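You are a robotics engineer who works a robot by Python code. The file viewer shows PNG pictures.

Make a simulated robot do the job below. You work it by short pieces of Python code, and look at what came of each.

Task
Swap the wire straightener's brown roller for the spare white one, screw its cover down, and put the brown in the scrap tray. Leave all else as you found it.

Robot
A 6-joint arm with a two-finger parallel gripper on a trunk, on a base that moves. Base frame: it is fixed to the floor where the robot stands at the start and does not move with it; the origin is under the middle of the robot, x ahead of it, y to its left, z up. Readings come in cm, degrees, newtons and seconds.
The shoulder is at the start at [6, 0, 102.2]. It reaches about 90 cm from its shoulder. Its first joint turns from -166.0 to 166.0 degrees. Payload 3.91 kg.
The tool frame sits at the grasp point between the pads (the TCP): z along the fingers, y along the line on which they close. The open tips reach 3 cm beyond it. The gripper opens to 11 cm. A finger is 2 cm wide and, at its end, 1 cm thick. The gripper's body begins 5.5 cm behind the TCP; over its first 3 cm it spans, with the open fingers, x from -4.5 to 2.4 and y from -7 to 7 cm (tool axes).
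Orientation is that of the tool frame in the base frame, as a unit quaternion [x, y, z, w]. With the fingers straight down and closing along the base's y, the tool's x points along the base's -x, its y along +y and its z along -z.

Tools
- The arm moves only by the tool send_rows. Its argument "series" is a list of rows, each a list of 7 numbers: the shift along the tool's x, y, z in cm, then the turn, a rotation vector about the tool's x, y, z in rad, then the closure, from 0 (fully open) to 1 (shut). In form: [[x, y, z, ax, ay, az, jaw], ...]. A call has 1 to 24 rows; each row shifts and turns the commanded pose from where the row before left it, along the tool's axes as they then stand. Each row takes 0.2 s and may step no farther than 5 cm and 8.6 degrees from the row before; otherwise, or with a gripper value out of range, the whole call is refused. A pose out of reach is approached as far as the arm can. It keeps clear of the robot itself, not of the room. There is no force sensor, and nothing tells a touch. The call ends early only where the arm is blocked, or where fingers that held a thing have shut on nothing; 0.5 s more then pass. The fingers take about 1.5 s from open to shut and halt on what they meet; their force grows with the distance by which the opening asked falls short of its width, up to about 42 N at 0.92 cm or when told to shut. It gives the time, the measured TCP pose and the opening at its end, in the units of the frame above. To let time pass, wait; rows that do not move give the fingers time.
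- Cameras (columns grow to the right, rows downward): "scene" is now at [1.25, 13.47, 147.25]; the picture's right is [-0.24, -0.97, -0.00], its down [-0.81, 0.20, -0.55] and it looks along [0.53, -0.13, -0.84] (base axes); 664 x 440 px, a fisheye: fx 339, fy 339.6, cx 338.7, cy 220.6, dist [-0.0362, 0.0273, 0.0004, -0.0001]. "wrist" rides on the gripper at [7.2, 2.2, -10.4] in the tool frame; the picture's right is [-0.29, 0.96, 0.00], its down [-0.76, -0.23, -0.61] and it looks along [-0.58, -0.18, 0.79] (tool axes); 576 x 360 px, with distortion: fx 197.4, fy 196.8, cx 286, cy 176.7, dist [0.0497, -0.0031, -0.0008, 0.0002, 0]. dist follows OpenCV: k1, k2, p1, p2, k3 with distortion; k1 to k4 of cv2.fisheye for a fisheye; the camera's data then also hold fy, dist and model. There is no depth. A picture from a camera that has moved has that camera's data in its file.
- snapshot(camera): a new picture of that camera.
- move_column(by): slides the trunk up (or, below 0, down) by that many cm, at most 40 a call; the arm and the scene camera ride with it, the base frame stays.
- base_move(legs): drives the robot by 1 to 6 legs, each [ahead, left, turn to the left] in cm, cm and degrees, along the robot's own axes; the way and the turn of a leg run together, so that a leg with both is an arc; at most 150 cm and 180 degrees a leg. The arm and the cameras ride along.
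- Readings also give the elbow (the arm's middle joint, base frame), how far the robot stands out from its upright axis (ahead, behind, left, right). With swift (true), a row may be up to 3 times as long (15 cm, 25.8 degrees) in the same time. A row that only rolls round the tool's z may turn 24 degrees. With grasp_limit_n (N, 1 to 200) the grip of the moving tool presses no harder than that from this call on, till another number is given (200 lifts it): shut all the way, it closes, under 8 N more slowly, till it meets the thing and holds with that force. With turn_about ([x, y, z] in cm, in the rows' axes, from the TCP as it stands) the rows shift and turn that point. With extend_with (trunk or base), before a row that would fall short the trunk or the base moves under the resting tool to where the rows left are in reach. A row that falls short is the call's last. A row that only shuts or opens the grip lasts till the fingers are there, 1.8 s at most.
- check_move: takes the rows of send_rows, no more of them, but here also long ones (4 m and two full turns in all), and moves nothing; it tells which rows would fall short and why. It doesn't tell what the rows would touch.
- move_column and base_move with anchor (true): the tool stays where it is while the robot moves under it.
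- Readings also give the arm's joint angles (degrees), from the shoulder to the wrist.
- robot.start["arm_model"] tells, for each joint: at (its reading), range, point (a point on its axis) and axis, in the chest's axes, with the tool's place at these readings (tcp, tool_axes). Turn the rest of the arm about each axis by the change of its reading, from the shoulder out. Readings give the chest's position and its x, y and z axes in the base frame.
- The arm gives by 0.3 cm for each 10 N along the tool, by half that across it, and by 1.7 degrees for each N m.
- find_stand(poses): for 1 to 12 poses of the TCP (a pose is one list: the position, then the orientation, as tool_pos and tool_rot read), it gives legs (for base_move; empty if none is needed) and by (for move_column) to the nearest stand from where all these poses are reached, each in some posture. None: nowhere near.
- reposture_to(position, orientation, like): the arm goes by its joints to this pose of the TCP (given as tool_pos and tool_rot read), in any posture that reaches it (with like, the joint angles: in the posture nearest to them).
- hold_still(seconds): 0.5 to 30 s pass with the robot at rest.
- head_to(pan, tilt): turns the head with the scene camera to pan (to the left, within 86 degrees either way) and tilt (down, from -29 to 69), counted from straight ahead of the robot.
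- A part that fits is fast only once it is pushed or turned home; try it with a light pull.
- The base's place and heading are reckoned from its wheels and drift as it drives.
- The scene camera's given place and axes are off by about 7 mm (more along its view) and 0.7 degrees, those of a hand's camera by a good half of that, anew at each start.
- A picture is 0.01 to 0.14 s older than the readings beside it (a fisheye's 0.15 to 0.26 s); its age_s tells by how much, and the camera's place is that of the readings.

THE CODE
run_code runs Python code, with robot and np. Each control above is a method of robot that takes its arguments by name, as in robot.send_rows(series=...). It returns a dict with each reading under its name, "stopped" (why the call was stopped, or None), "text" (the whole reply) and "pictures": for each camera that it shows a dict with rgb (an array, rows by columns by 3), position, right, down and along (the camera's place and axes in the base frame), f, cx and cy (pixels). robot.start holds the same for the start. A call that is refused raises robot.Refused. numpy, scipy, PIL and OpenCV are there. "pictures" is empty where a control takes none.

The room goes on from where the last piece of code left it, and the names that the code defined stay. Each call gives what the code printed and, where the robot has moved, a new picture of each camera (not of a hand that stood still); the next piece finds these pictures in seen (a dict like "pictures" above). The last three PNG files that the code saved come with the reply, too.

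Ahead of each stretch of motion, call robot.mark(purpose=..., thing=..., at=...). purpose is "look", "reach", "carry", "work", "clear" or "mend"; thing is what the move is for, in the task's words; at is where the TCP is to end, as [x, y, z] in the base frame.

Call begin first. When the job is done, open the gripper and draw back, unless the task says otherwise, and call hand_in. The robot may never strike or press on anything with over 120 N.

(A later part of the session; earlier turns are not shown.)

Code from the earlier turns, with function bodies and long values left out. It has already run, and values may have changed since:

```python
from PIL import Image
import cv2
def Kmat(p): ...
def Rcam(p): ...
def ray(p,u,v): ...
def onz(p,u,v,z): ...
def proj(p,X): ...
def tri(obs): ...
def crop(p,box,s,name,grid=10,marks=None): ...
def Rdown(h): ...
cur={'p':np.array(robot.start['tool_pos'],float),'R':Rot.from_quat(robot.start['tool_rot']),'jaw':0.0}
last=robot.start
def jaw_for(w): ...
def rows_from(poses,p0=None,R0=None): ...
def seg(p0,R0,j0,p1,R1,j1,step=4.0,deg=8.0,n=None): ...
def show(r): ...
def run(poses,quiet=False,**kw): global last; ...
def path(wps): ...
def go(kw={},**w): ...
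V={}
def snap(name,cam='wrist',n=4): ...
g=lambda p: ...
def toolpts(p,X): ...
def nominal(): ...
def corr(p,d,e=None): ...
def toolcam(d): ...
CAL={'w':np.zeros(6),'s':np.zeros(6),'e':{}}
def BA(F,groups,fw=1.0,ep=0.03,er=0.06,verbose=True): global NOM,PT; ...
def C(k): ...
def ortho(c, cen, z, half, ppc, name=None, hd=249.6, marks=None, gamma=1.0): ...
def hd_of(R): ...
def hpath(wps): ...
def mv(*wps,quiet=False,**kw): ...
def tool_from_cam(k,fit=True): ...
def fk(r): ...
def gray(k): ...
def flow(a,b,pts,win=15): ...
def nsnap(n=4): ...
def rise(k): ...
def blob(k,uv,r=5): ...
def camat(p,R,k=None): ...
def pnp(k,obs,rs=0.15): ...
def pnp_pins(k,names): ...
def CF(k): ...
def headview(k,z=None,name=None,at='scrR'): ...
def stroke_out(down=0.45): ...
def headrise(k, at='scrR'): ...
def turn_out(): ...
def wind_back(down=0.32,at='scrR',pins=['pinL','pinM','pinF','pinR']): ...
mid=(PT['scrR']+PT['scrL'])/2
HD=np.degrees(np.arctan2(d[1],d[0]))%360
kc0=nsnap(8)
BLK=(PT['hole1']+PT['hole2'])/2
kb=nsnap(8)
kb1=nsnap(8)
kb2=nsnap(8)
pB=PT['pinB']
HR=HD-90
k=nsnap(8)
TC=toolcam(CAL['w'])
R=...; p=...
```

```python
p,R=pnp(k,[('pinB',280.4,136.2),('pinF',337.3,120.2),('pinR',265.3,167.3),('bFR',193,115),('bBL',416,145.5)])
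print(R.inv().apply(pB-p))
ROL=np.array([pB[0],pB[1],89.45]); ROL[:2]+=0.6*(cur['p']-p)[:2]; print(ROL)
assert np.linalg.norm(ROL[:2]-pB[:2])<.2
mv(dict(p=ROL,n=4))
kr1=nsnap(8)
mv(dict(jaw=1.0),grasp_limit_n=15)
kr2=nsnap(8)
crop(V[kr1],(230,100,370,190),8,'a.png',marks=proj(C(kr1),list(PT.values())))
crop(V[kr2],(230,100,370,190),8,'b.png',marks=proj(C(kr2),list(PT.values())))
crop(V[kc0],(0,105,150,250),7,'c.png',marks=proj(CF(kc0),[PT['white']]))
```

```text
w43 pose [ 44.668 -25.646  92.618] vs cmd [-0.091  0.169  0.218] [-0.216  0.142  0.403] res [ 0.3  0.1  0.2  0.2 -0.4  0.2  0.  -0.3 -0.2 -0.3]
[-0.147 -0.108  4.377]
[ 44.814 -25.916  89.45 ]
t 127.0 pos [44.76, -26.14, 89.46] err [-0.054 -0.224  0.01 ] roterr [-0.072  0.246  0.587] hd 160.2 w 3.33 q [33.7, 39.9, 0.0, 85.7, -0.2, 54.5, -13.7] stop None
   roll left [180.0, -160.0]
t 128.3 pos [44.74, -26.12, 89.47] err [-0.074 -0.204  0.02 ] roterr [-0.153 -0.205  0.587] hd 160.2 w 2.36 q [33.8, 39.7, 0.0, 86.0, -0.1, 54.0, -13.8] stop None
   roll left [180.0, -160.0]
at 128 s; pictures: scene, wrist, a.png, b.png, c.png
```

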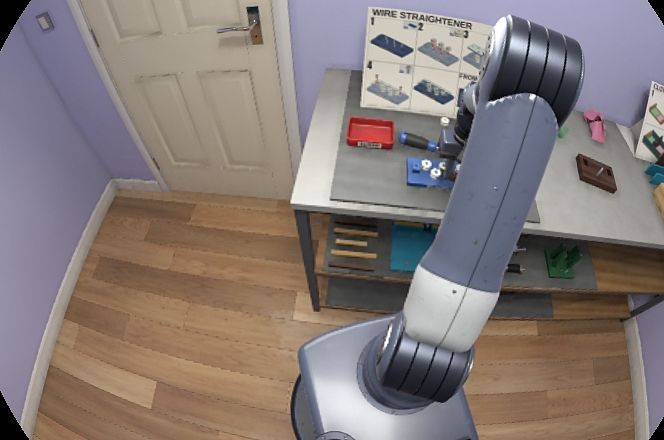

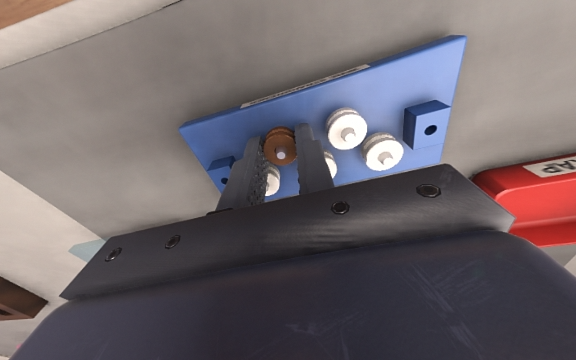

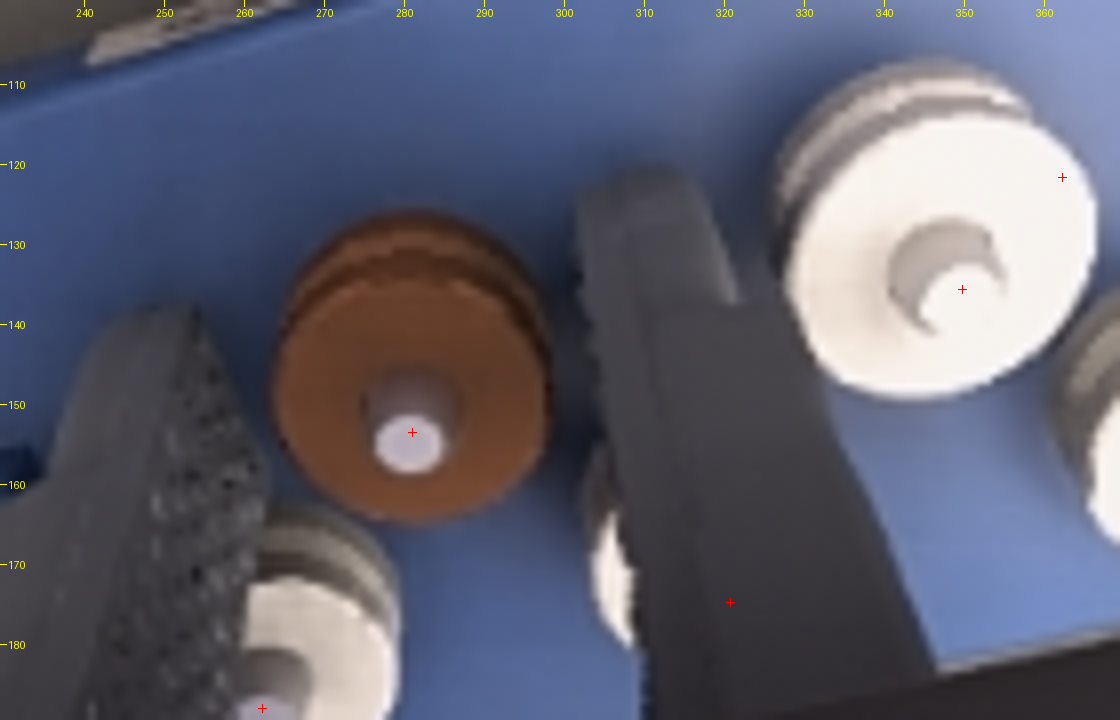

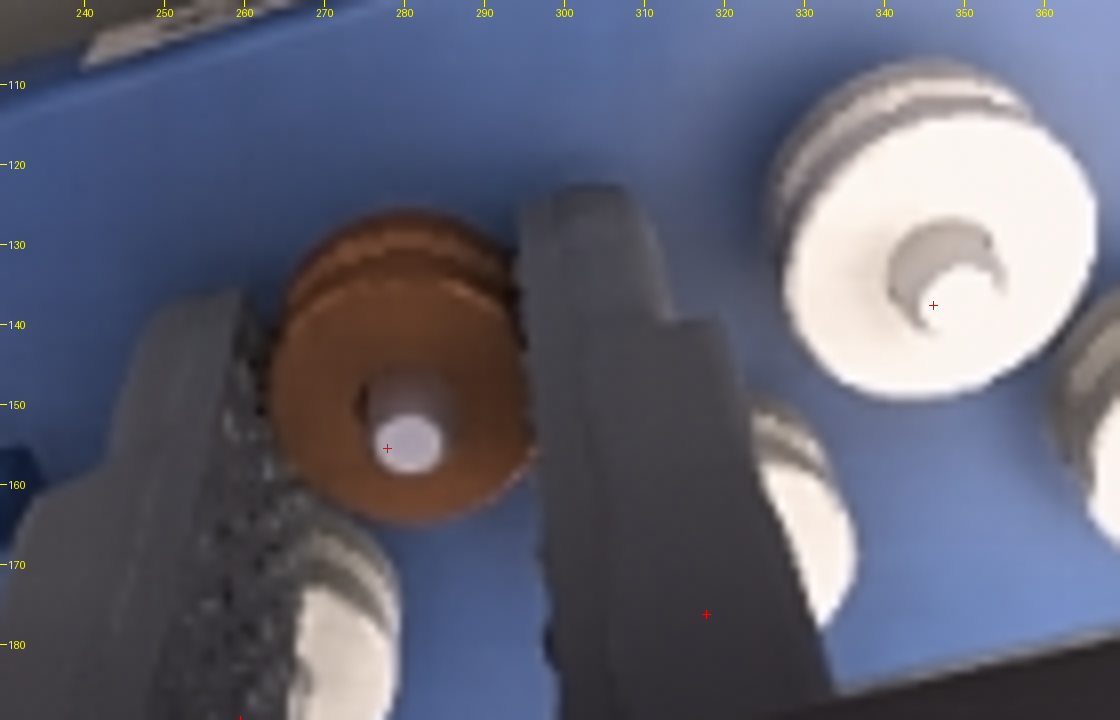

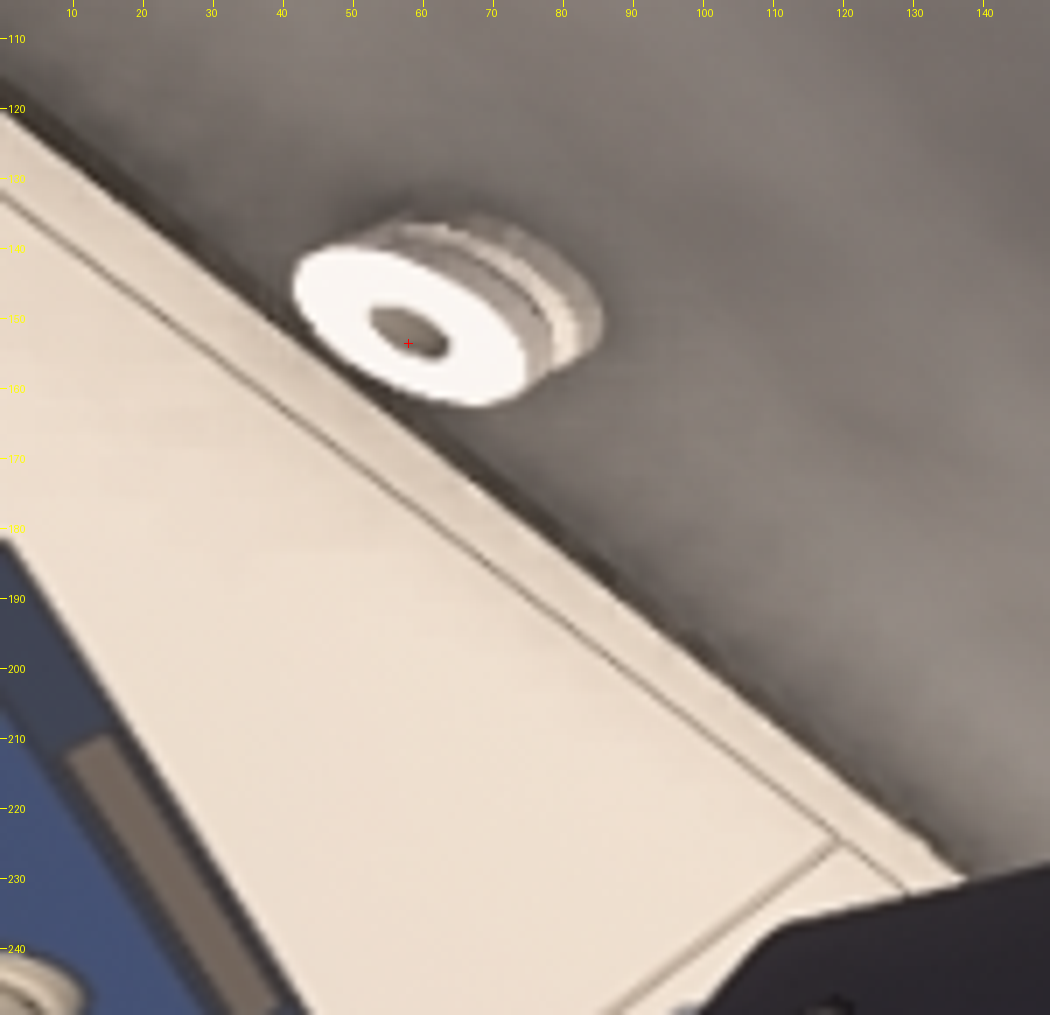

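```python
EU=np.array([np.cos(np.radians(HD)),np.sin(np.radians(HD)),0]); EV=np.array([-EU[1],EU[0],0])
def uvz(X): X=np.array(X); return np.array([(X-mid)@EU,(X-mid)@EV,X[2]])
def xyz(u,v,z): q=mid+u*EU+v*EV; q[2]=z; return q
cs=C('s0'); c=CF(kc0)
print('white',uvz(PT['white']),uvz(onz(c,58.2,152,86.2)),uvz(onz(c,58.2,152,86.0)))
print('bottom',uvz(onz(c,0,120,85)),uvz(onz(c,137,230,85)),uvz(onz(cs,360.5,106.5,85)),uvz(onz(cs,496.5,125,85)),uvz(onz(C(kb),98,172,85)))
for z in [95,98,101,104,107,110]: print(uvz(onz(cs,368.5,7,z)),uvz(onz(cs,509.5,30,z)))
for n,(u,v,z) in dict(h0=(400,136,86.4),h1=(436,147,86.2),tip=(472,159,85.5),t1=(349,117,87.5),t2=(393.5,121,87.5),t3=(393,143,87.5),t4=(346.5,139,87.5)).items(): print(n,uvz(onz(cs,u,v,z)))
W=PT['white']
P,h=hpath([dict(p=ROL+[0,0,4]),dict(p=[W[0],W[1],92]),dict(p=[W[0],W[1],88])])
print(robot.check_move(series=rows_from(P))['text'])
pnp(kr2,[('pinB',280.5,154.9),('pinF',349.3,137.3),('bFR',178.3,128.6),('bFL',467,36.3)])
c=CF(kr2)
for z in [87.2,87.4,87.6,87.8]: print(z,proj(c,[*pB[:2],z]))
ortho(CF(kr2),mid,87.55,(10,5),70,'b.png',marks=[(*PT[n][:2],1.2) for n in ['pinB','pinF','pinL']]+[(*PT[n][:2],.3) for n in ['scrL','scrR']]);
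```

```text
white [ 2.737 21.054 86.213] [ 2.859 20.882 86.2  ] [ 2.819 21.155 86.   ]
bottom [ 6.409 24.005 85.   ] [-9.924 24.286 85.   ] [-21.719  24.142  85.   ] [20.336 24.099 85.   ] [19.724 24.124 85.   ]
[-22.527  81.279  95.   ] [38.129 81.267 95.   ]
[-22.33   73.363  98.   ] [34.804 73.351 98.   ]
[-22.133  65.446 101.   ] [ 31.48   65.435 101.   ]
[-21.936  57.529 104.   ] [ 28.156  57.519 104.   ]
[-21.739  49.612 107.   ] [ 24.832  49.603 107.   ]
[-21.542  41.696 110.   ] [ 21.508  41.687 110.   ]
h0 [-10.456  11.324  86.4  ]
h1 [-0.835  8.978 86.2  ]
tip [ 9.208  7.06  85.5  ]
t1 [-24.375  15.823  87.5  ]
t2 [-12.324  15.91   87.5  ]
t3 [-12.427   7.183  87.5  ]
t4 [-24.184   7.022  87.5  ]
every row is in reach
w45 pose [ 44.676 -25.793  89.607] vs cmd [-0.138  0.123  0.157] [-0.356 -0.152  0.548] res [ 0.8  0.3  0.2  0.3 -0.4 -0.4 -0.4 -0.3]
87.2 [[281.605 147.428]]
87.4 [[281.551 148.855]]
87.6 [[281.496 150.314]]
87.8 [[281.439 151.808]]
at 128 s; pictures: scene, wrist, b.png
```

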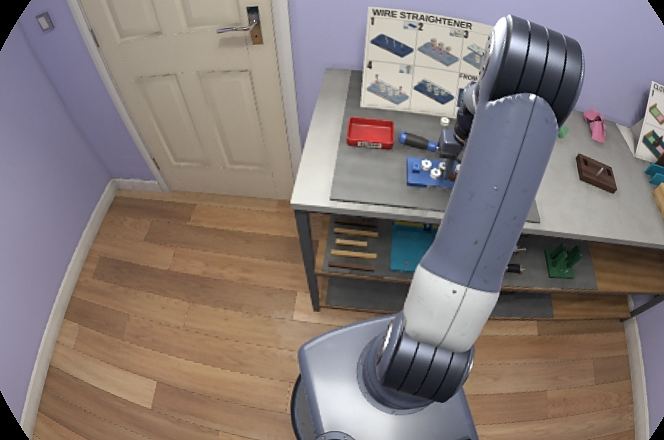

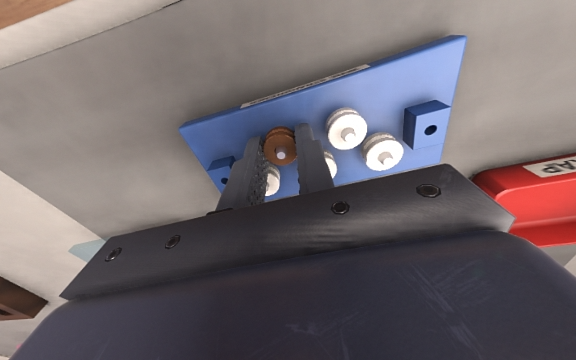

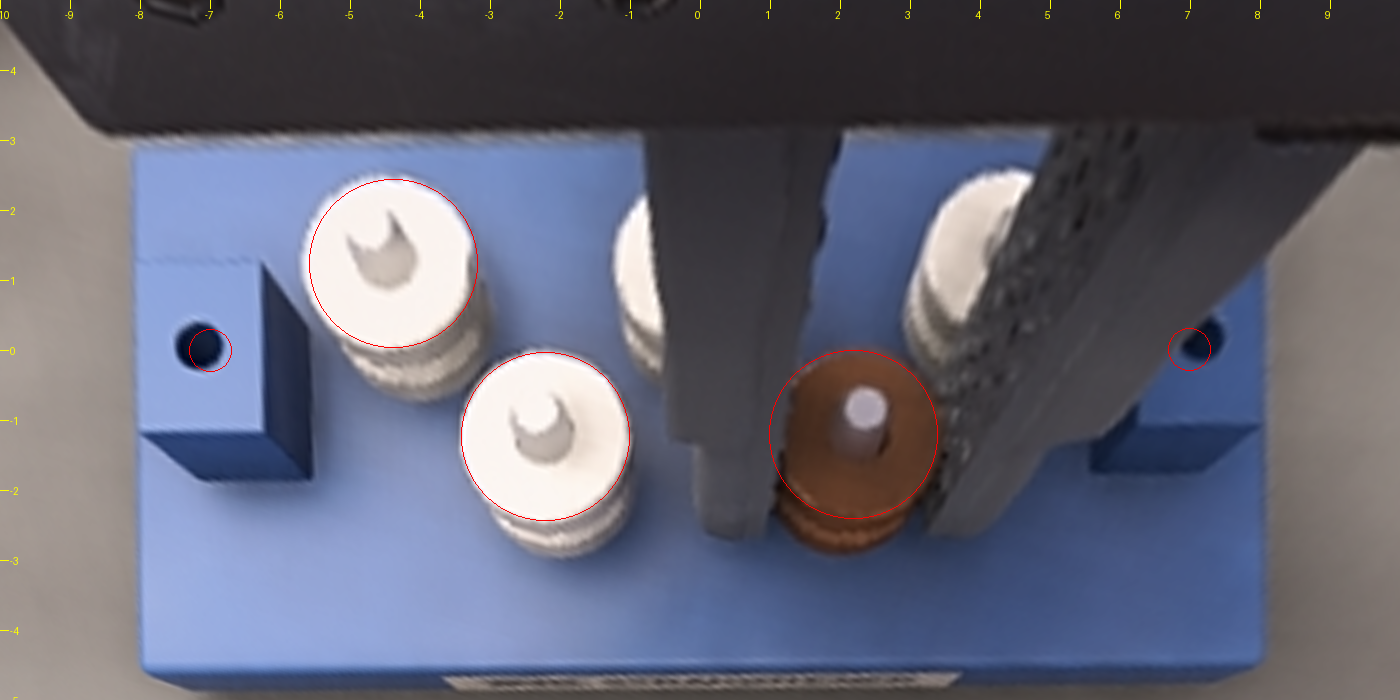

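```python
BR=xyz(2.8,14.0,88.14)
robot.mark(purpose='carry',thing="brown roller (off its pin, onto the mat)",at=list(map(float,BR)))
mv(dict(p=ROL+[0,0,2.4],n=4),dict(p=ROL+[0,0,3.6],n=1))
kr3=nsnap(8)
assert last['grip_width']>2.2
crop(V[kr3],(230,90,370,180),8,'a.png',marks=proj(C(kr3),list(PT.values())))
```

```text
t 129.6 pos [44.84, -25.87, 93.09] err [0.026 0.046 0.04 ] roterr [-0.153 -0.205  0.587] hd 160.2 w 2.36 q [33.6, 36.3, 0.0, 84.3, -0.1, 59.1, -13.7] stop None
   roll left [180.0, -160.0]
at 130 s; pictures: scene, wrist, a.png
```

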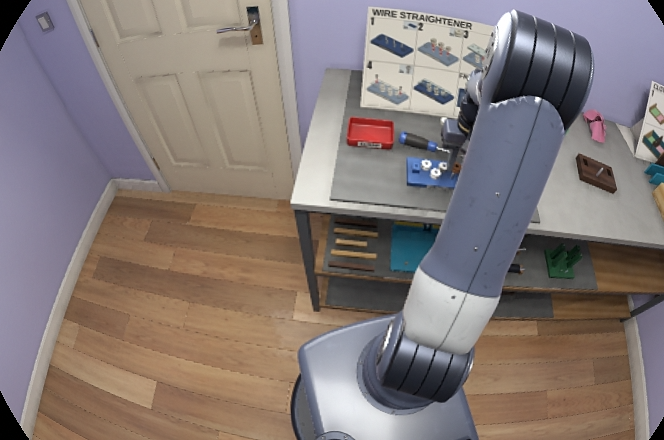

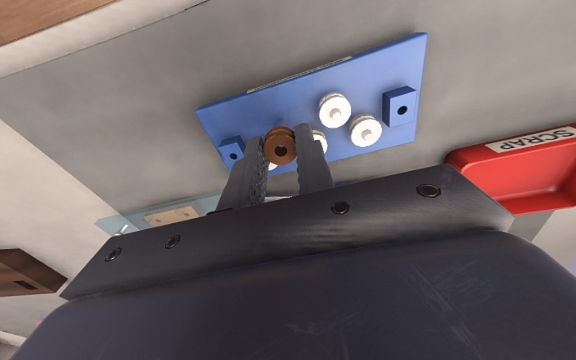

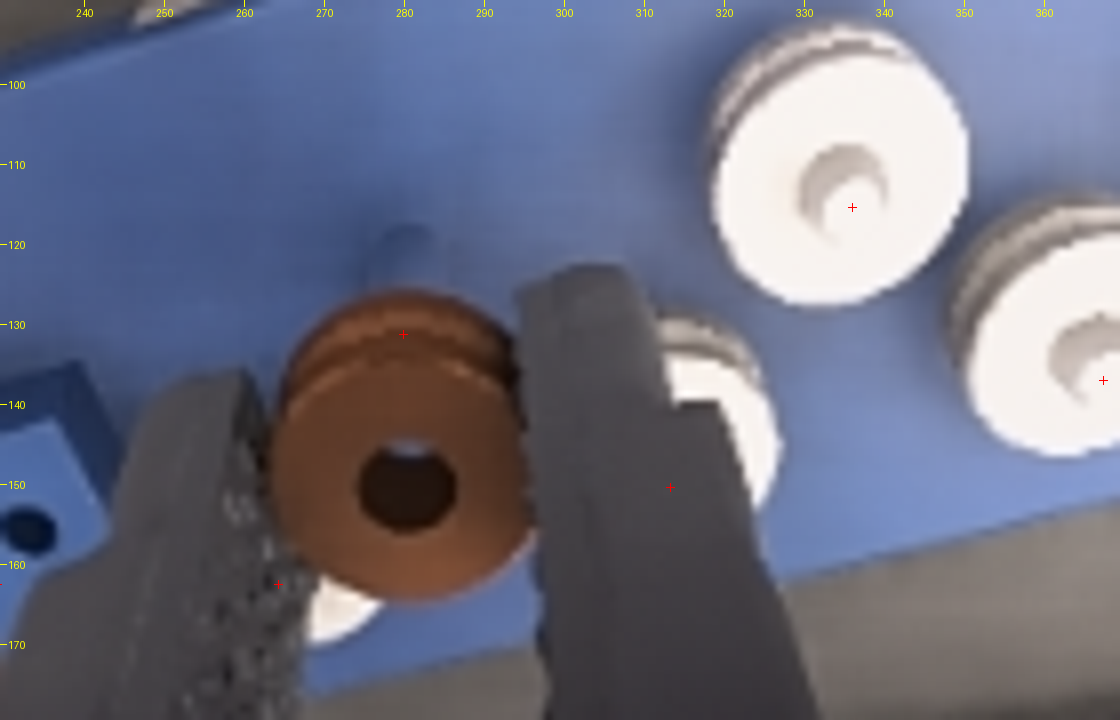

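```python
mv(dict(p=xyz(2.6,9.5,92.8)),dict(p=xyz(2.8,13.0,91.2),n=1),dict(p=BR+[0,0,1.0],n=1),dict(p=BR,n=3))
kr4=nsnap(4)
robot.mark(purpose='clear',thing="brown roller",at=list(map(float,BR+[0,0,2.5])))
mv(dict(jaw=jaw_for(3.6)),dict(p=BR+[0,0,2.3],n=2),quiet=True)
WH=xyz(2.82,20.95,88.1)
robot.mark(purpose='reach',thing="spare white roller",at=list(map(float,WH)))
mv(dict(p=WH+[0,0,2.2],n=3))
kw0=nsnap(8)
crop(V[kw0],(200,20,380,200),6,'a.png',marks=proj(TC,[[0,0,4.2]]))
ortho(C(kw0),WH,86.2,(4,9),60,'b.png',marks=[(*WH[:2],1.2),(*BR[:2],1.2)]);
```

```text
t 132.1 pos [58.85, -31.59, 88.13] err [ 0.045  0.099 -0.01 ] roterr [-0.092  0.133  0.362] hd 160.0 w 2.36 q [30.9, 61.3, 0.0, 47.1, -0.1, 71.5, -10.9] stop None
   roll left [180.0, -160.0]
t 134.5 pos [65.41, -34.07, 90.34] err [0.098 0.06  0.04 ] roterr [0.041 0.226 0.474] hd 160.1 w 3.63 q [29.9, 76.6, 0.0, 12.7, -0.1, 90.8, -9.9] stop None
   roll left [180.0, -160.0]
at 135 s; pictures: scene, wrist, a.png, b.png
```

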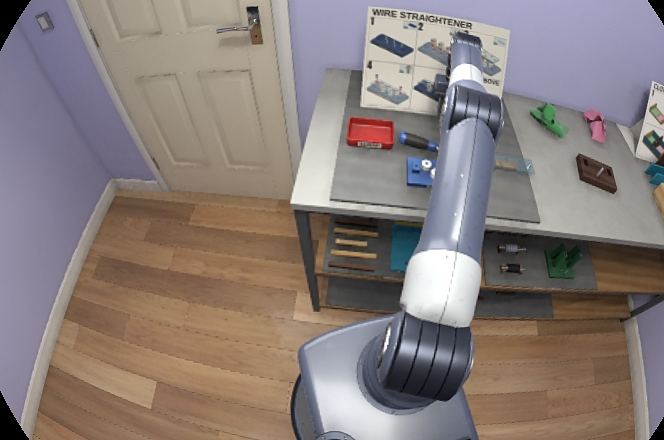

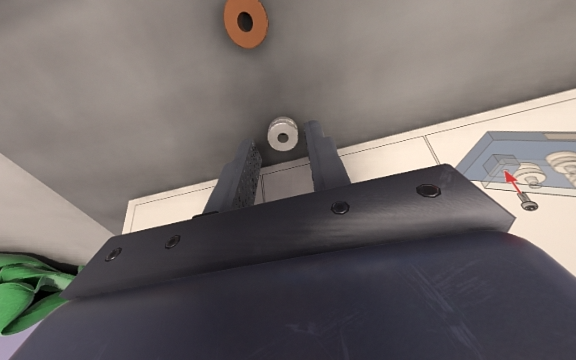

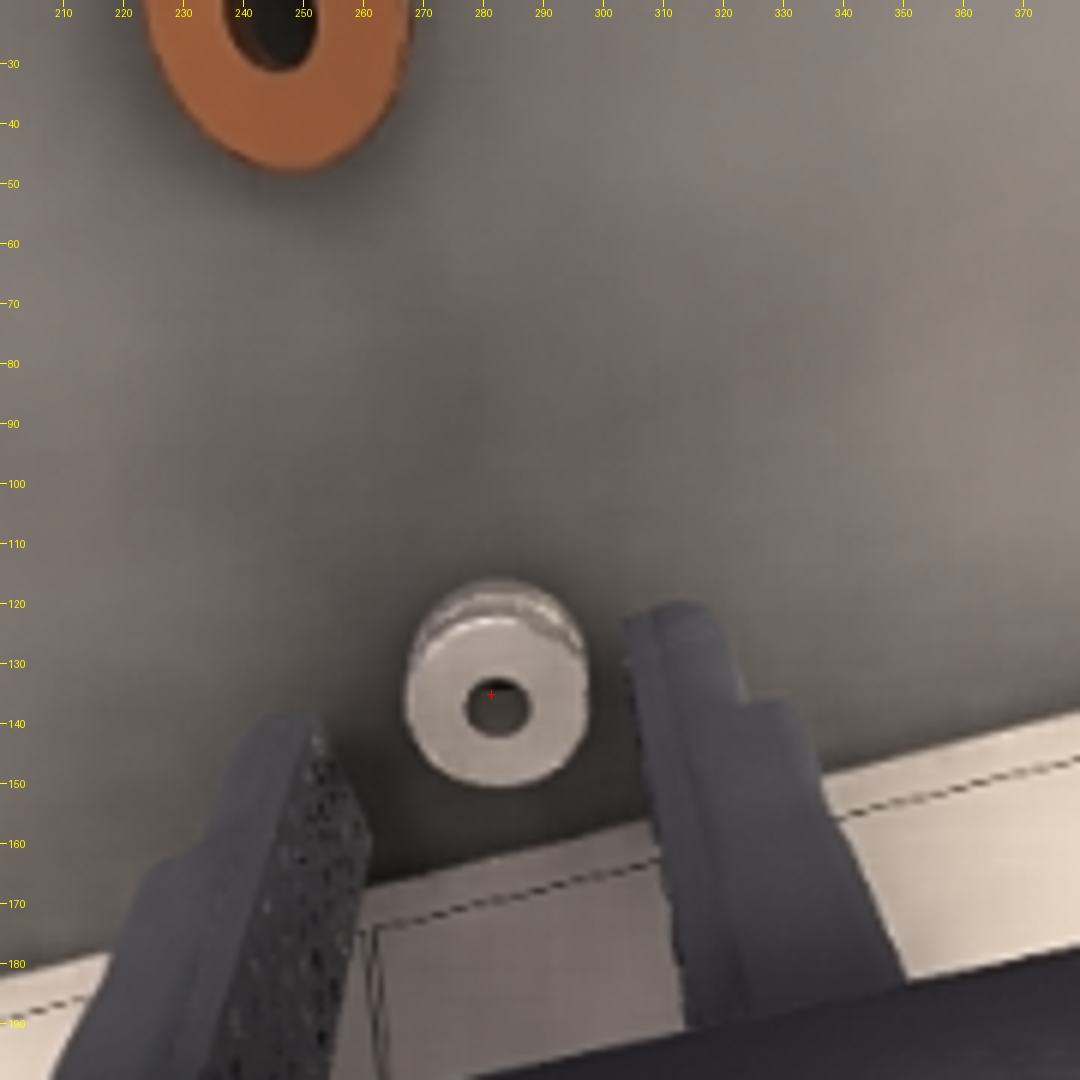

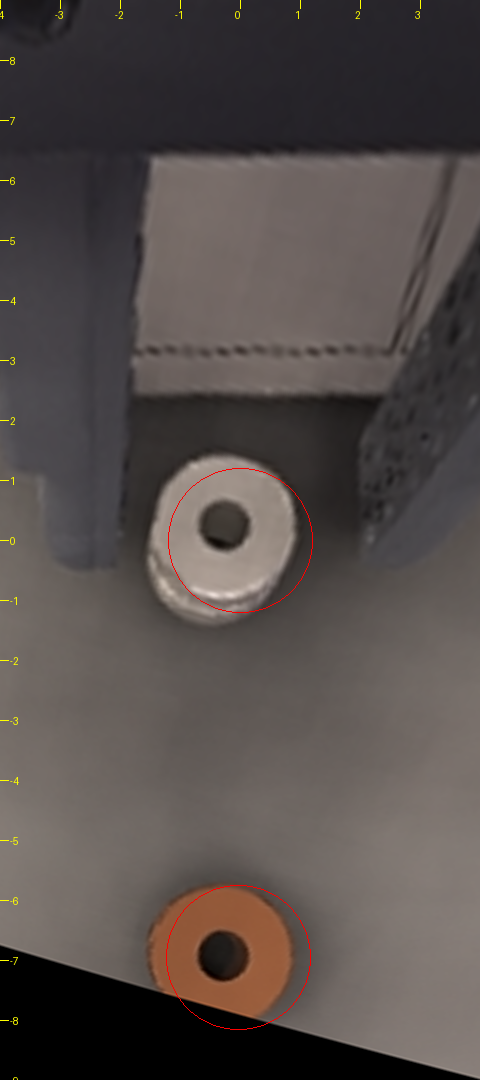

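```python
o=onz(TC,282.4,137.3,4.1); print(o)
WH2=WH+cur['R'].apply([o[0],o[1],0])+[0,0,0.03]
mv(dict(p=WH2,n=3))
mv(dict(jaw=1.0),grasp_limit_n=15)
kw1=nsnap(8)
Image.fromarray(np.hstack([V[kr3]['rgb'][105:185,240:320],V[kw1]['rgb'][105:185,240:320]])).resize((1440,720),Image.BICUBIC).save('a.png')
```

```text
[-0.137  0.037  4.1  ]
t 135.6 pos [65.48, -34.15, 88.22] err [ 0.027 -0.007  0.09 ] roterr [-0.092  0.133  0.474] hd 160.1 w 3.63 q [29.8, 77.8, 0.0, 13.8, -0.1, 88.4, -9.8] stop None
   roll left [180.0, -160.0]
t 137.0 pos [65.48, -34.17, 88.2] err [ 0.027 -0.027  0.07 ] roterr [0.    0.    0.474] hd 160.1 w 2.31 q [29.8, 77.7, 0.0, 13.9, 0.0, 88.3, -9.9] stop None
   roll left [180.0, -160.0]
at 137 s; pictures: scene, wrist, a.png
```

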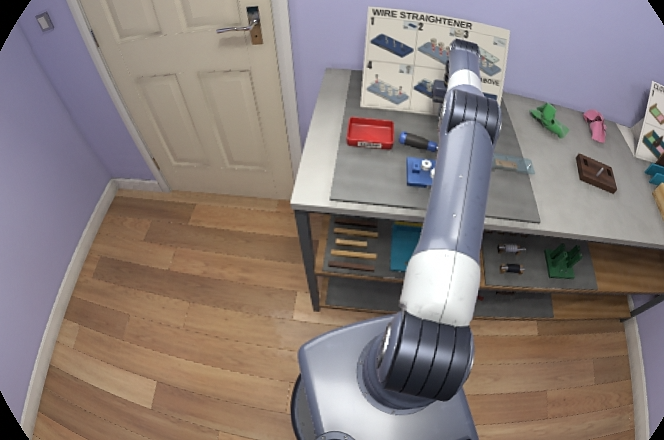

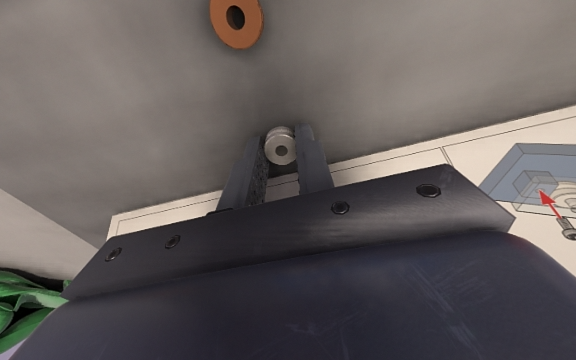

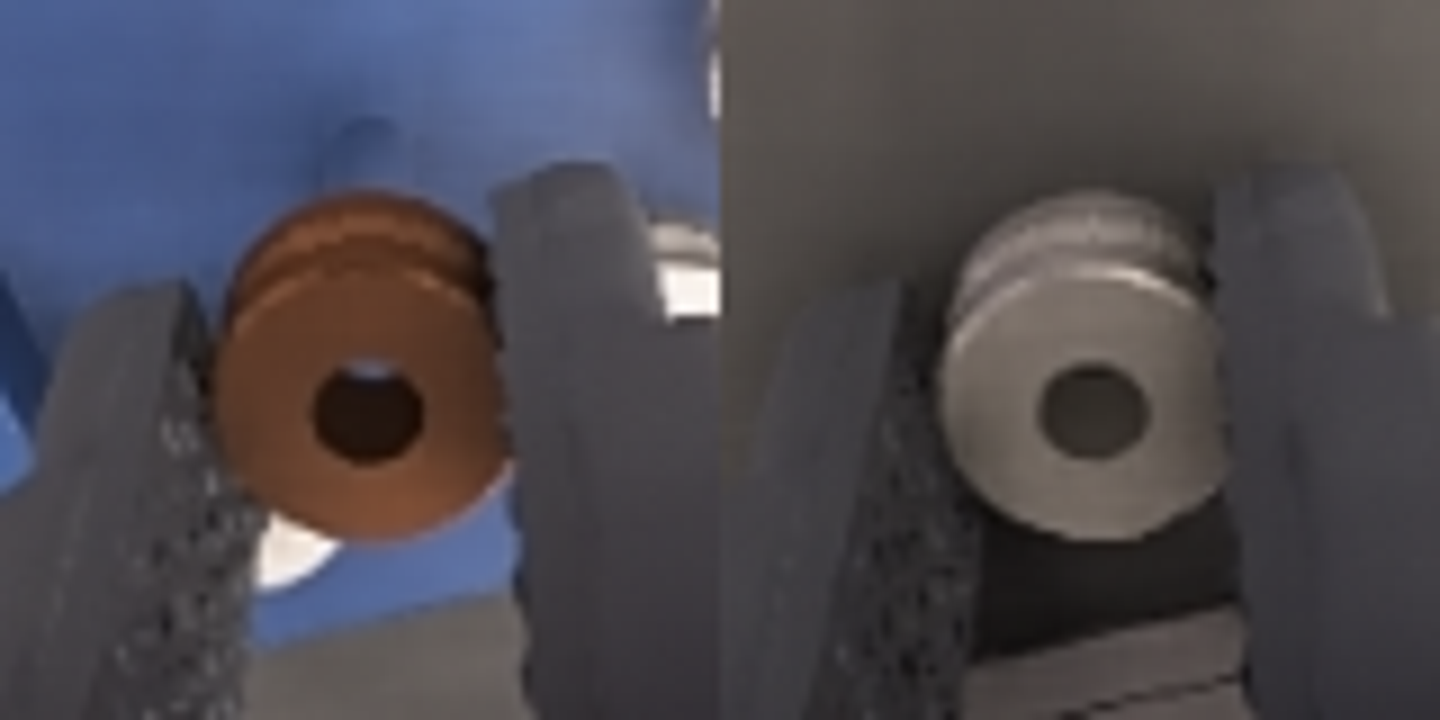

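```python
def match(kref,c,X,half,ppc=40,srch=0.5):
    a=ortho(CF(kref),X,X[2],half,ppc).astype(np.float32); hh=(half+srch) if np.isscalar(half) else (half[0]+srch,half[1]+srch)
    b=ortho(c,X,X[2],hh,ppc).astype(np.float32)
    m=cv2.matchTemplate(b,a,cv2.TM_CCOEFF_NORMED); j,i=np.unravel_index(m.argmax(),m.shape); sc=m[j,i]
    if 0<i<m.shape[1]-1 and 0<j<m.shape[0]-1:
        di=.5*(m[j,i-1]-m[j,i+1])/(m[j,i-1]-2*m[j,i]+m[j,i+1]); dj=.5*(m[j-1,i]-m[j+1,i])/(m[j-1,i]-2*m[j,i]+m[j+1,i])
    else: di=dj=0; sc=0
    du=(i+di-(m.shape[1]-1)/2)/ppc; dv=-(j+dj-(m.shape[0]-1)/2)/ppc
    return du,dv,sc
def locate(k,kref,patches,rs=0.15,minsc=.6):
    V[k].pop('fit',None); c=C(k); obs=[]
    for X,h in patches:
        X=np.array(X,float); du,dv,sc=match(kref,c,X,h); print('   ',uvz(X),'%.2f %.2f sc %.2f'%(du,dv,sc))
        if sc>minsc: obs.append((X,*proj(c,X+du*EU+dv*EV)[0]))
    return pnp(k,obs,rs)
at=lambda n,z:np.array([*PT[n][:2],z])
RP=[(at('scrL',87.8),.65),(at('pinF',87.57),1.35),(at('pinL',87.57),1.35),(at('bFR',86.16),.8),(at('bFL',86.16),.8),(xyz(7,-1.1,87.8),(.95,.3))]
print(V[kr2]['fit'][0]); locate(kr3,kr2,RP); locate(kr1,kr2,RP)
robot.mark(purpose='carry',thing="spare white roller (onto the empty pin)",at=list(map(float,ROL)))
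mv(dict(p=WH2+[0,0,1.2],n=1),dict(p=xyz(2.8,19.5,91.5),n=1),dict(p=xyz(2.7,16,93),n=1),dict(p=ROL+[0,0,3.6]),dict(p=ROL+[0,0,2.5],n=2))
kw2=nsnap(8); p,R=locate(kw2,kr2,RP)
Image.fromarray(np.hstack([V[kr3]['rgb'][105:185,240:320],V[kw2]['rgb'][105:185,240:320]])).resize((1440,720),Image.BICUBIC).save('a.png')
```

```text
[ 44.676 -25.793  89.607]
    [-7.  -0.  87.8] 0.01 0.06 sc 0.99
    [-2.209 -1.238 87.57 ] -0.00 0.07 sc 0.97
    [-4.372  1.234 87.57 ] 0.01 0.03 sc 0.97
    [ 8.927 -4.124 86.16 ] -0.07 0.08 sc 0.98
    [-8.904 -4.211 86.16 ] -0.00 0.07 sc 0.99
    [ 7.  -1.1 87.8] -0.10 0.08 sc 0.92
w46 pose [ 44.765 -25.728  93.105] vs cmd [-0.049  0.188  0.055] [-0.299 -0.17   0.595] res [ 0.1 -0.2  0.3 -0.1  0.3  0.1  0.1  0.  -0.2  0.2 -0.4 -0. ]
    [-7.  -0.  87.8] 0.03 0.12 sc 1.00
    [-2.209 -1.238 87.57 ] 0.02 0.12 sc 0.99
    [-4.372  1.234 87.57 ] 0.03 0.11 sc 1.00
    [ 8.927 -4.124 86.16 ] -0.01 0.12 sc 1.00
    [-8.904 -4.211 86.16 ] 0.02 0.13 sc 1.00
    [ 7.  -1.1 87.8] 0.04 0.10 sc 0.81
w44 pose [ 44.699 -25.803  89.599] vs cmd [-0.114  0.113  0.149] [-0.168  0.232  0.564] res [ 0.1 -0.  -0.1 -0.1  0.1  0.1 -0.3 -0.1 -0.1  0.   0.3  0. ]
t 139.3 pos [44.58, -25.85, 92.07] err [-0.234  0.066  0.12 ] roterr [-0.092  0.133  0.474] hd 160.1 w 2.31 q [33.8, 37.1, 0.0, 84.9, -0.1, 58.0, -13.8] stop None
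   roll left [180.0, -150.0]
    [-7.  -0.  87.8] 0.04 0.07 sc 0.99
    [-2.209 -1.238 87.57 ] 0.01 0.07 sc 0.98
    [-4.372  1.234 87.57 ] 0.04 0.04 sc 0.97
    [ 8.927 -4.124 86.16 ] -0.09 0.08 sc 0.99
    [-8.904 -4.211 86.16 ] 0.03 0.11 sc 0.99
    [ 7.  -1.1 87.8] -0.12 0.06 sc 0.94
w50 pose [ 44.587 -25.735  92.278] vs cmd [-0.227  0.18   0.328] [-0.16   0.04   0.499] res [ 0.  -0.1  0.1 -0.1  0.2  0.1  0.2  0.  -0.2  0.  -0.4  0.1]
at 139 s; pictures: scene, wrist, a.png
```

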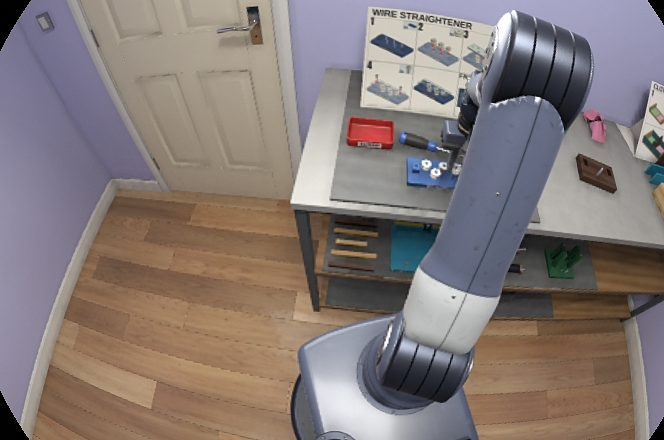

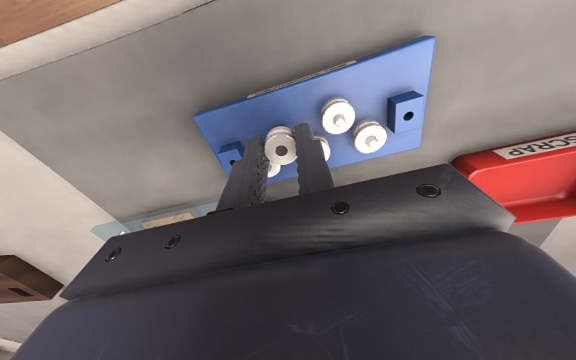

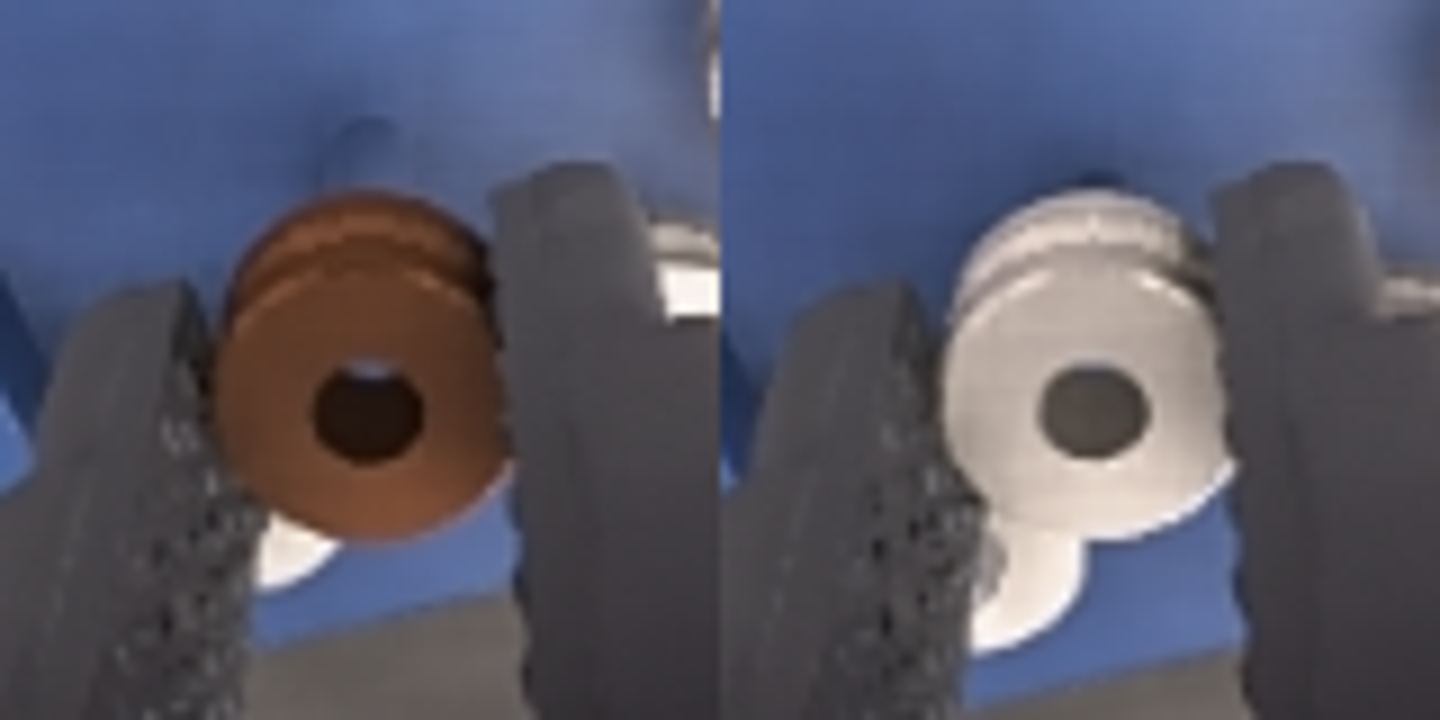

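```python
mv(dict(p=cur['p']+[0.06,-0.05,-0.4],n=2),dict(p=cur['p']+[0.06,-0.05,-0.9],n=3))
kw3=nsnap(8); p,R=locate(kw3,kr2,RP)
Image.fromarray(np.hstack([V[kw2]['rgb'][105:185,240:320],V[kw3]['rgb'][105:185,240:320]])).resize((1440,720),Image.BICUBIC).save('a.png')
```

```text
t 140.6 pos [44.76, -25.93, 91.34] err [-0.114  0.036  0.29 ] roterr [0.153 0.205 0.474] hd 160.1 w 2.31 q [33.7, 38.1, 0.0, 85.0, -0.1, 57.0, -13.8] stop None
   roll left [180.0, -160.0]
    [-7.  -0.  87.8] 0.03 0.12 sc 1.00
    [-2.209 -1.238 87.57 ] 0.00 0.12 sc 0.98
    [-4.372  1.234 87.57 ] 0.02 0.10 sc 0.98
    [ 8.927 -4.124 86.16 ] -0.08 0.14 sc 0.99
    [-8.904 -4.211 86.16 ] 0.01 0.15 sc 0.99
    [ 7.  -1.1 87.8] -0.08 0.12 sc 0.94
w51 pose [ 44.638 -25.767  91.358] vs cmd [-0.235  0.199  0.308] [-0.012  0.142  0.549] res [ 0.1 -0.1  0.2 -0.1  0.3  0.1 -0.   0.  -0.3  0.  -0.2 -0. ]
at 141 s; pictures: scene, wrist, a.png
```

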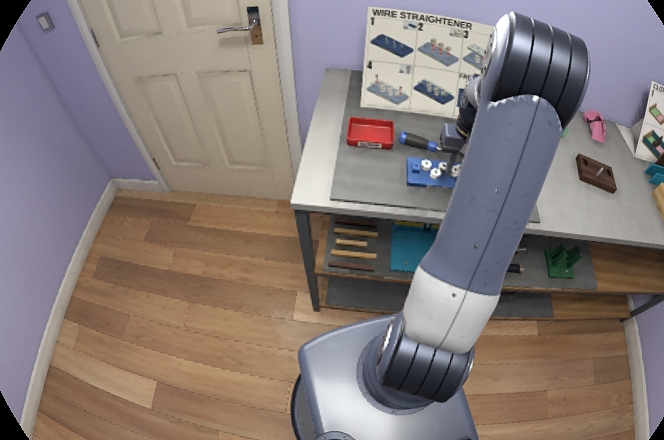

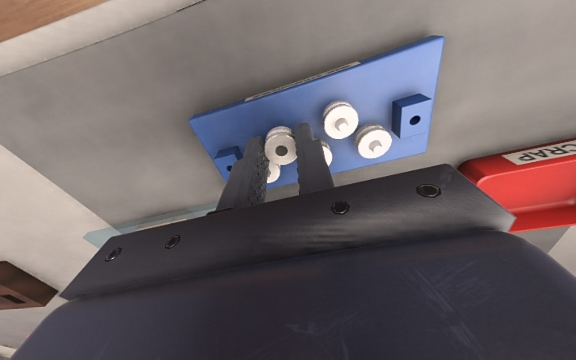

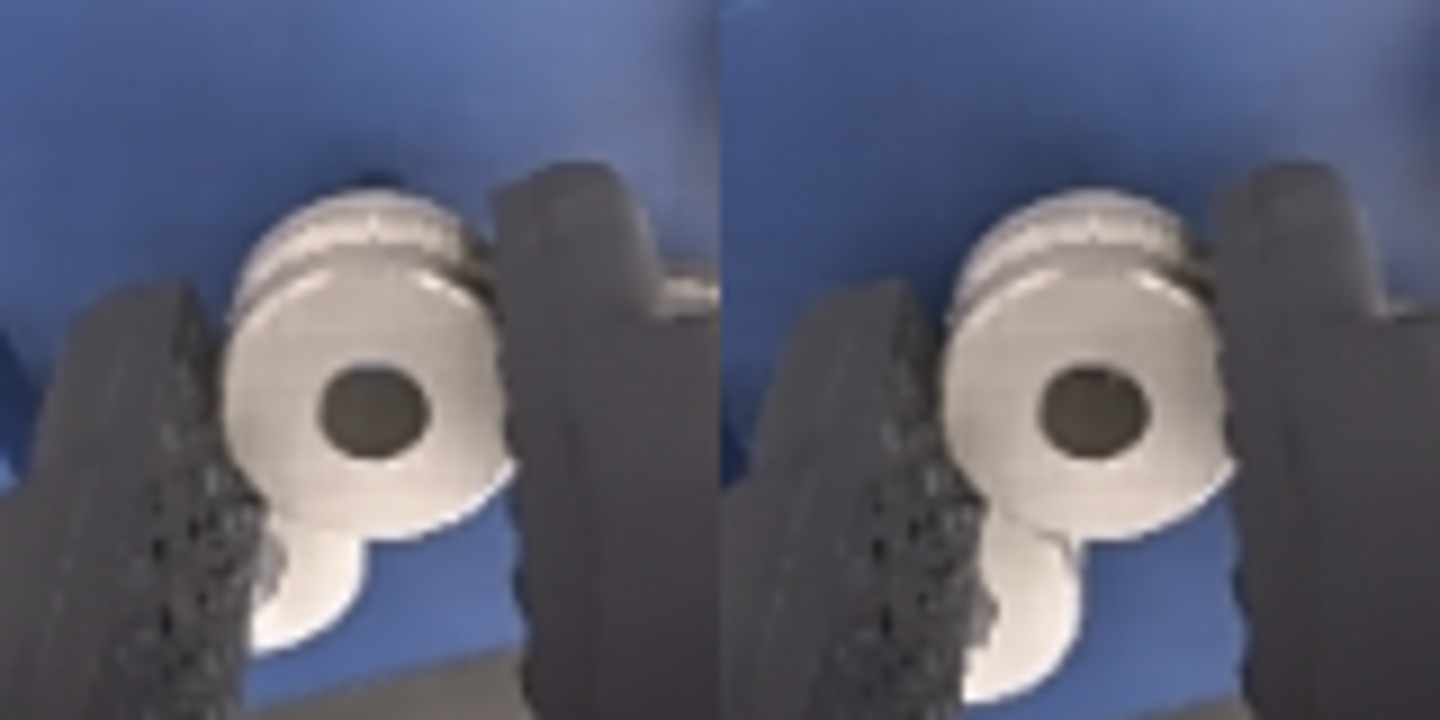

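```python
mv(dict(p=[cur['p'][0],cur['p'][1],89.25],n=5))
kw4=nsnap(8); p,R=locate(kw4,kr2,RP)
Image.fromarray(np.hstack([V[kr2]['rgb'][105:185,240:320],V[kw4]['rgb'][105:185,240:320]])).resize((1440,720),Image.BICUBIC).save('a.png')
```

```text
t 141.8 pos [44.72, -25.96, 89.77] err [-0.154  0.006  0.52 ] roterr [0.    0.    0.474] hd 160.1 w 2.31 q [33.8, 39.6, 0.0, 85.7, 0.0, 54.7, -13.9] stop None
   roll left [180.0, -160.0]
    [-7.  -0.  87.8] 0.09 -0.01 sc 0.99
    [-2.209 -1.238 87.57 ] 0.04 -0.01 sc 0.99
    [-4.372  1.234 87.57 ] 0.07 -0.04 sc 0.98
    [ 8.927 -4.124 86.16 ] -0.09 0.00 sc 1.00
    [-8.904 -4.211 86.16 ] 0.06 0.04 sc 0.99
    [ 7.  -1.1 87.8] -0.07 -0.04 sc 0.98
w52 pose [ 44.623 -25.776  89.807] vs cmd [-0.251  0.19   0.557] [-0.097  0.036  0.524] res [ 0.2 -0.1  0.  -0.   0.2  0.1 -0.1 -0.  -0.3 -0.  -0.   0.1]
at 142 s; pictures: scene, wrist, a.png
```

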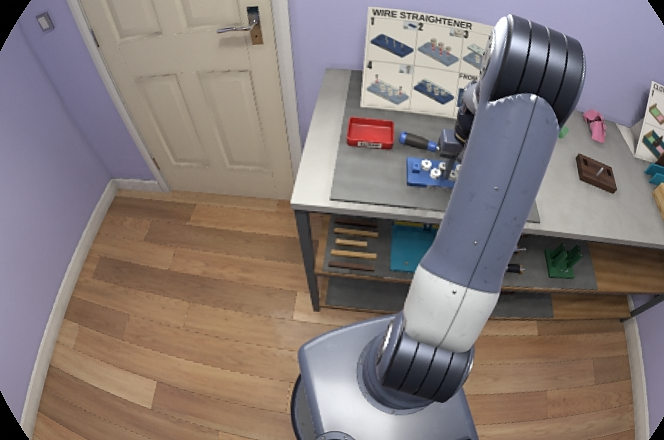

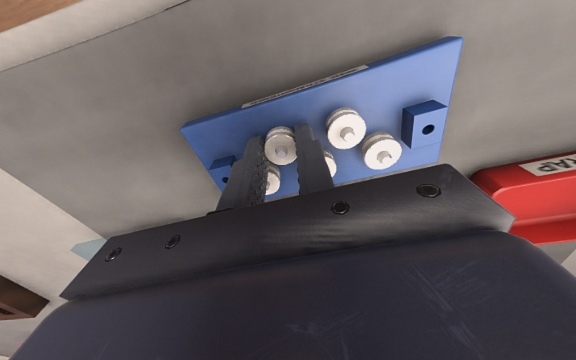

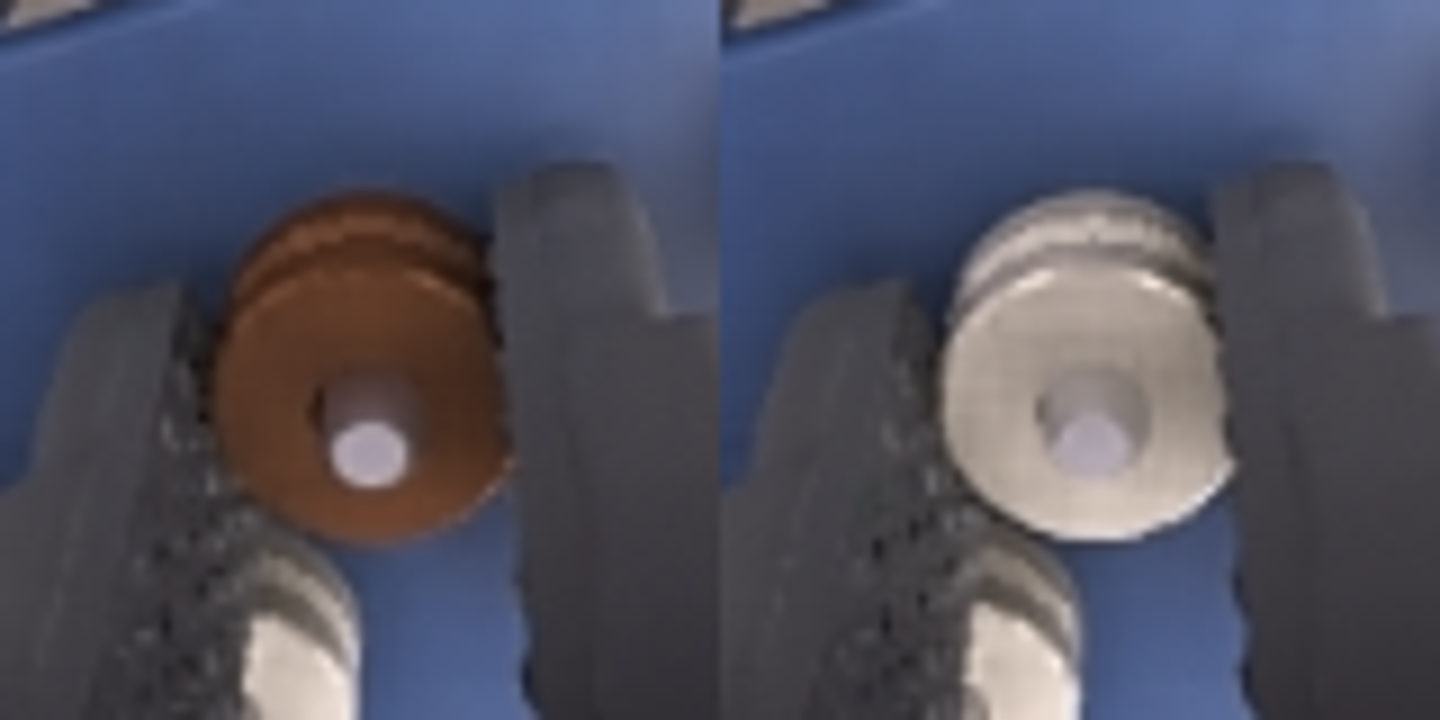

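```python
robot.mark(purpose='clear',thing="spare white roller",at=[float(cur['p'][0]),float(cur['p'][1]),92.6])
mv(dict(jaw=jaw_for(3.2)))
kw5=nsnap(8); locate(kw5,kr2,RP)
mv(dict(p=[cur['p'][0],cur['p'][1],92.5],n=3))
kw6=nsnap(8); locate(kw6,kr2,RP)
Image.fromarray(np.hstack([V[kr1]['rgb'][105:185,240:320],V[kw5]['rgb'][105:185,240:320]])).resize((1440,720),Image.BICUBIC).save('a.png')
ortho(CF(kw6),mid,87.57,(10,5),70,'b.png',marks=[(*PT[n][:2],1.2) for n in ['pinB','pinF','pinL']]);
```

```text
t 142.4 pos [44.71, -25.88, 89.53] err [-0.164  0.086  0.28 ] roterr [0.02  0.113 0.474] hd 160.1 w 3.23 q [33.8, 39.8, 0.0, 85.8, 0.0, 54.4, -13.9] stop None
   roll left [180.0, -160.0]
    [-7.  -0.  87.8] -0.03 0.11 sc 1.00
    [-2.209 -1.238 87.57 ] -0.03 0.11 sc 0.99
    [-4.372  1.234 87.57 ] -0.02 0.09 sc 0.99
    [ 8.927 -4.124 86.16 ] -0.05 0.08 sc 1.00
    [-8.904 -4.211 86.16 ] -0.04 0.11 sc 1.00
    [ 7.  -1.1 87.8] 0.01 0.07 sc 0.83
w53 pose [ 44.67  -25.785  89.545] vs cmd [-0.204  0.181  0.295] [-0.001  0.082  0.534] res [ 0.1 -0.  -0.2 -0.1  0.   0.1 -0.3  0.  -0.  -0.   0.5  0. ]
t 143.8 pos [44.76, -26.1, 92.68] err [-0.114 -0.134  0.18 ] roterr [0.    0.    0.474] hd 160.1 w 3.22 q [33.8, 36.8, 0.0, 84.1, 0.0, 59.0, -13.9] stop None
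   roll left [180.0, -150.0]
    [-7.  -0.  87.8] -0.10 0.18 sc 1.00
    [-2.209 -1.238 87.57 ] -0.09 0.17 sc 0.97
    [-4.372  1.234 87.57 ] -0.09 0.15 sc 0.97
    [ 8.927 -4.124 86.16 ] -0.12 0.17 sc 0.99
    [-8.904 -4.211 86.16 ] -0.12 0.17 sc 0.99
    [ 7.  -1.1 87.8] -0.15 0.16 sc 0.93
w54 pose [ 44.735 -25.864  92.761] vs cmd [-0.138  0.102  0.261] [-0.075  0.013  0.519] res [ 0.  -0.1  0.2 -0.1  0.2  0.1  0.1 -0.  -0.2  0.  -0.3  0.1]
at 144 s; pictures: scene, wrist, a.png, b.png
```

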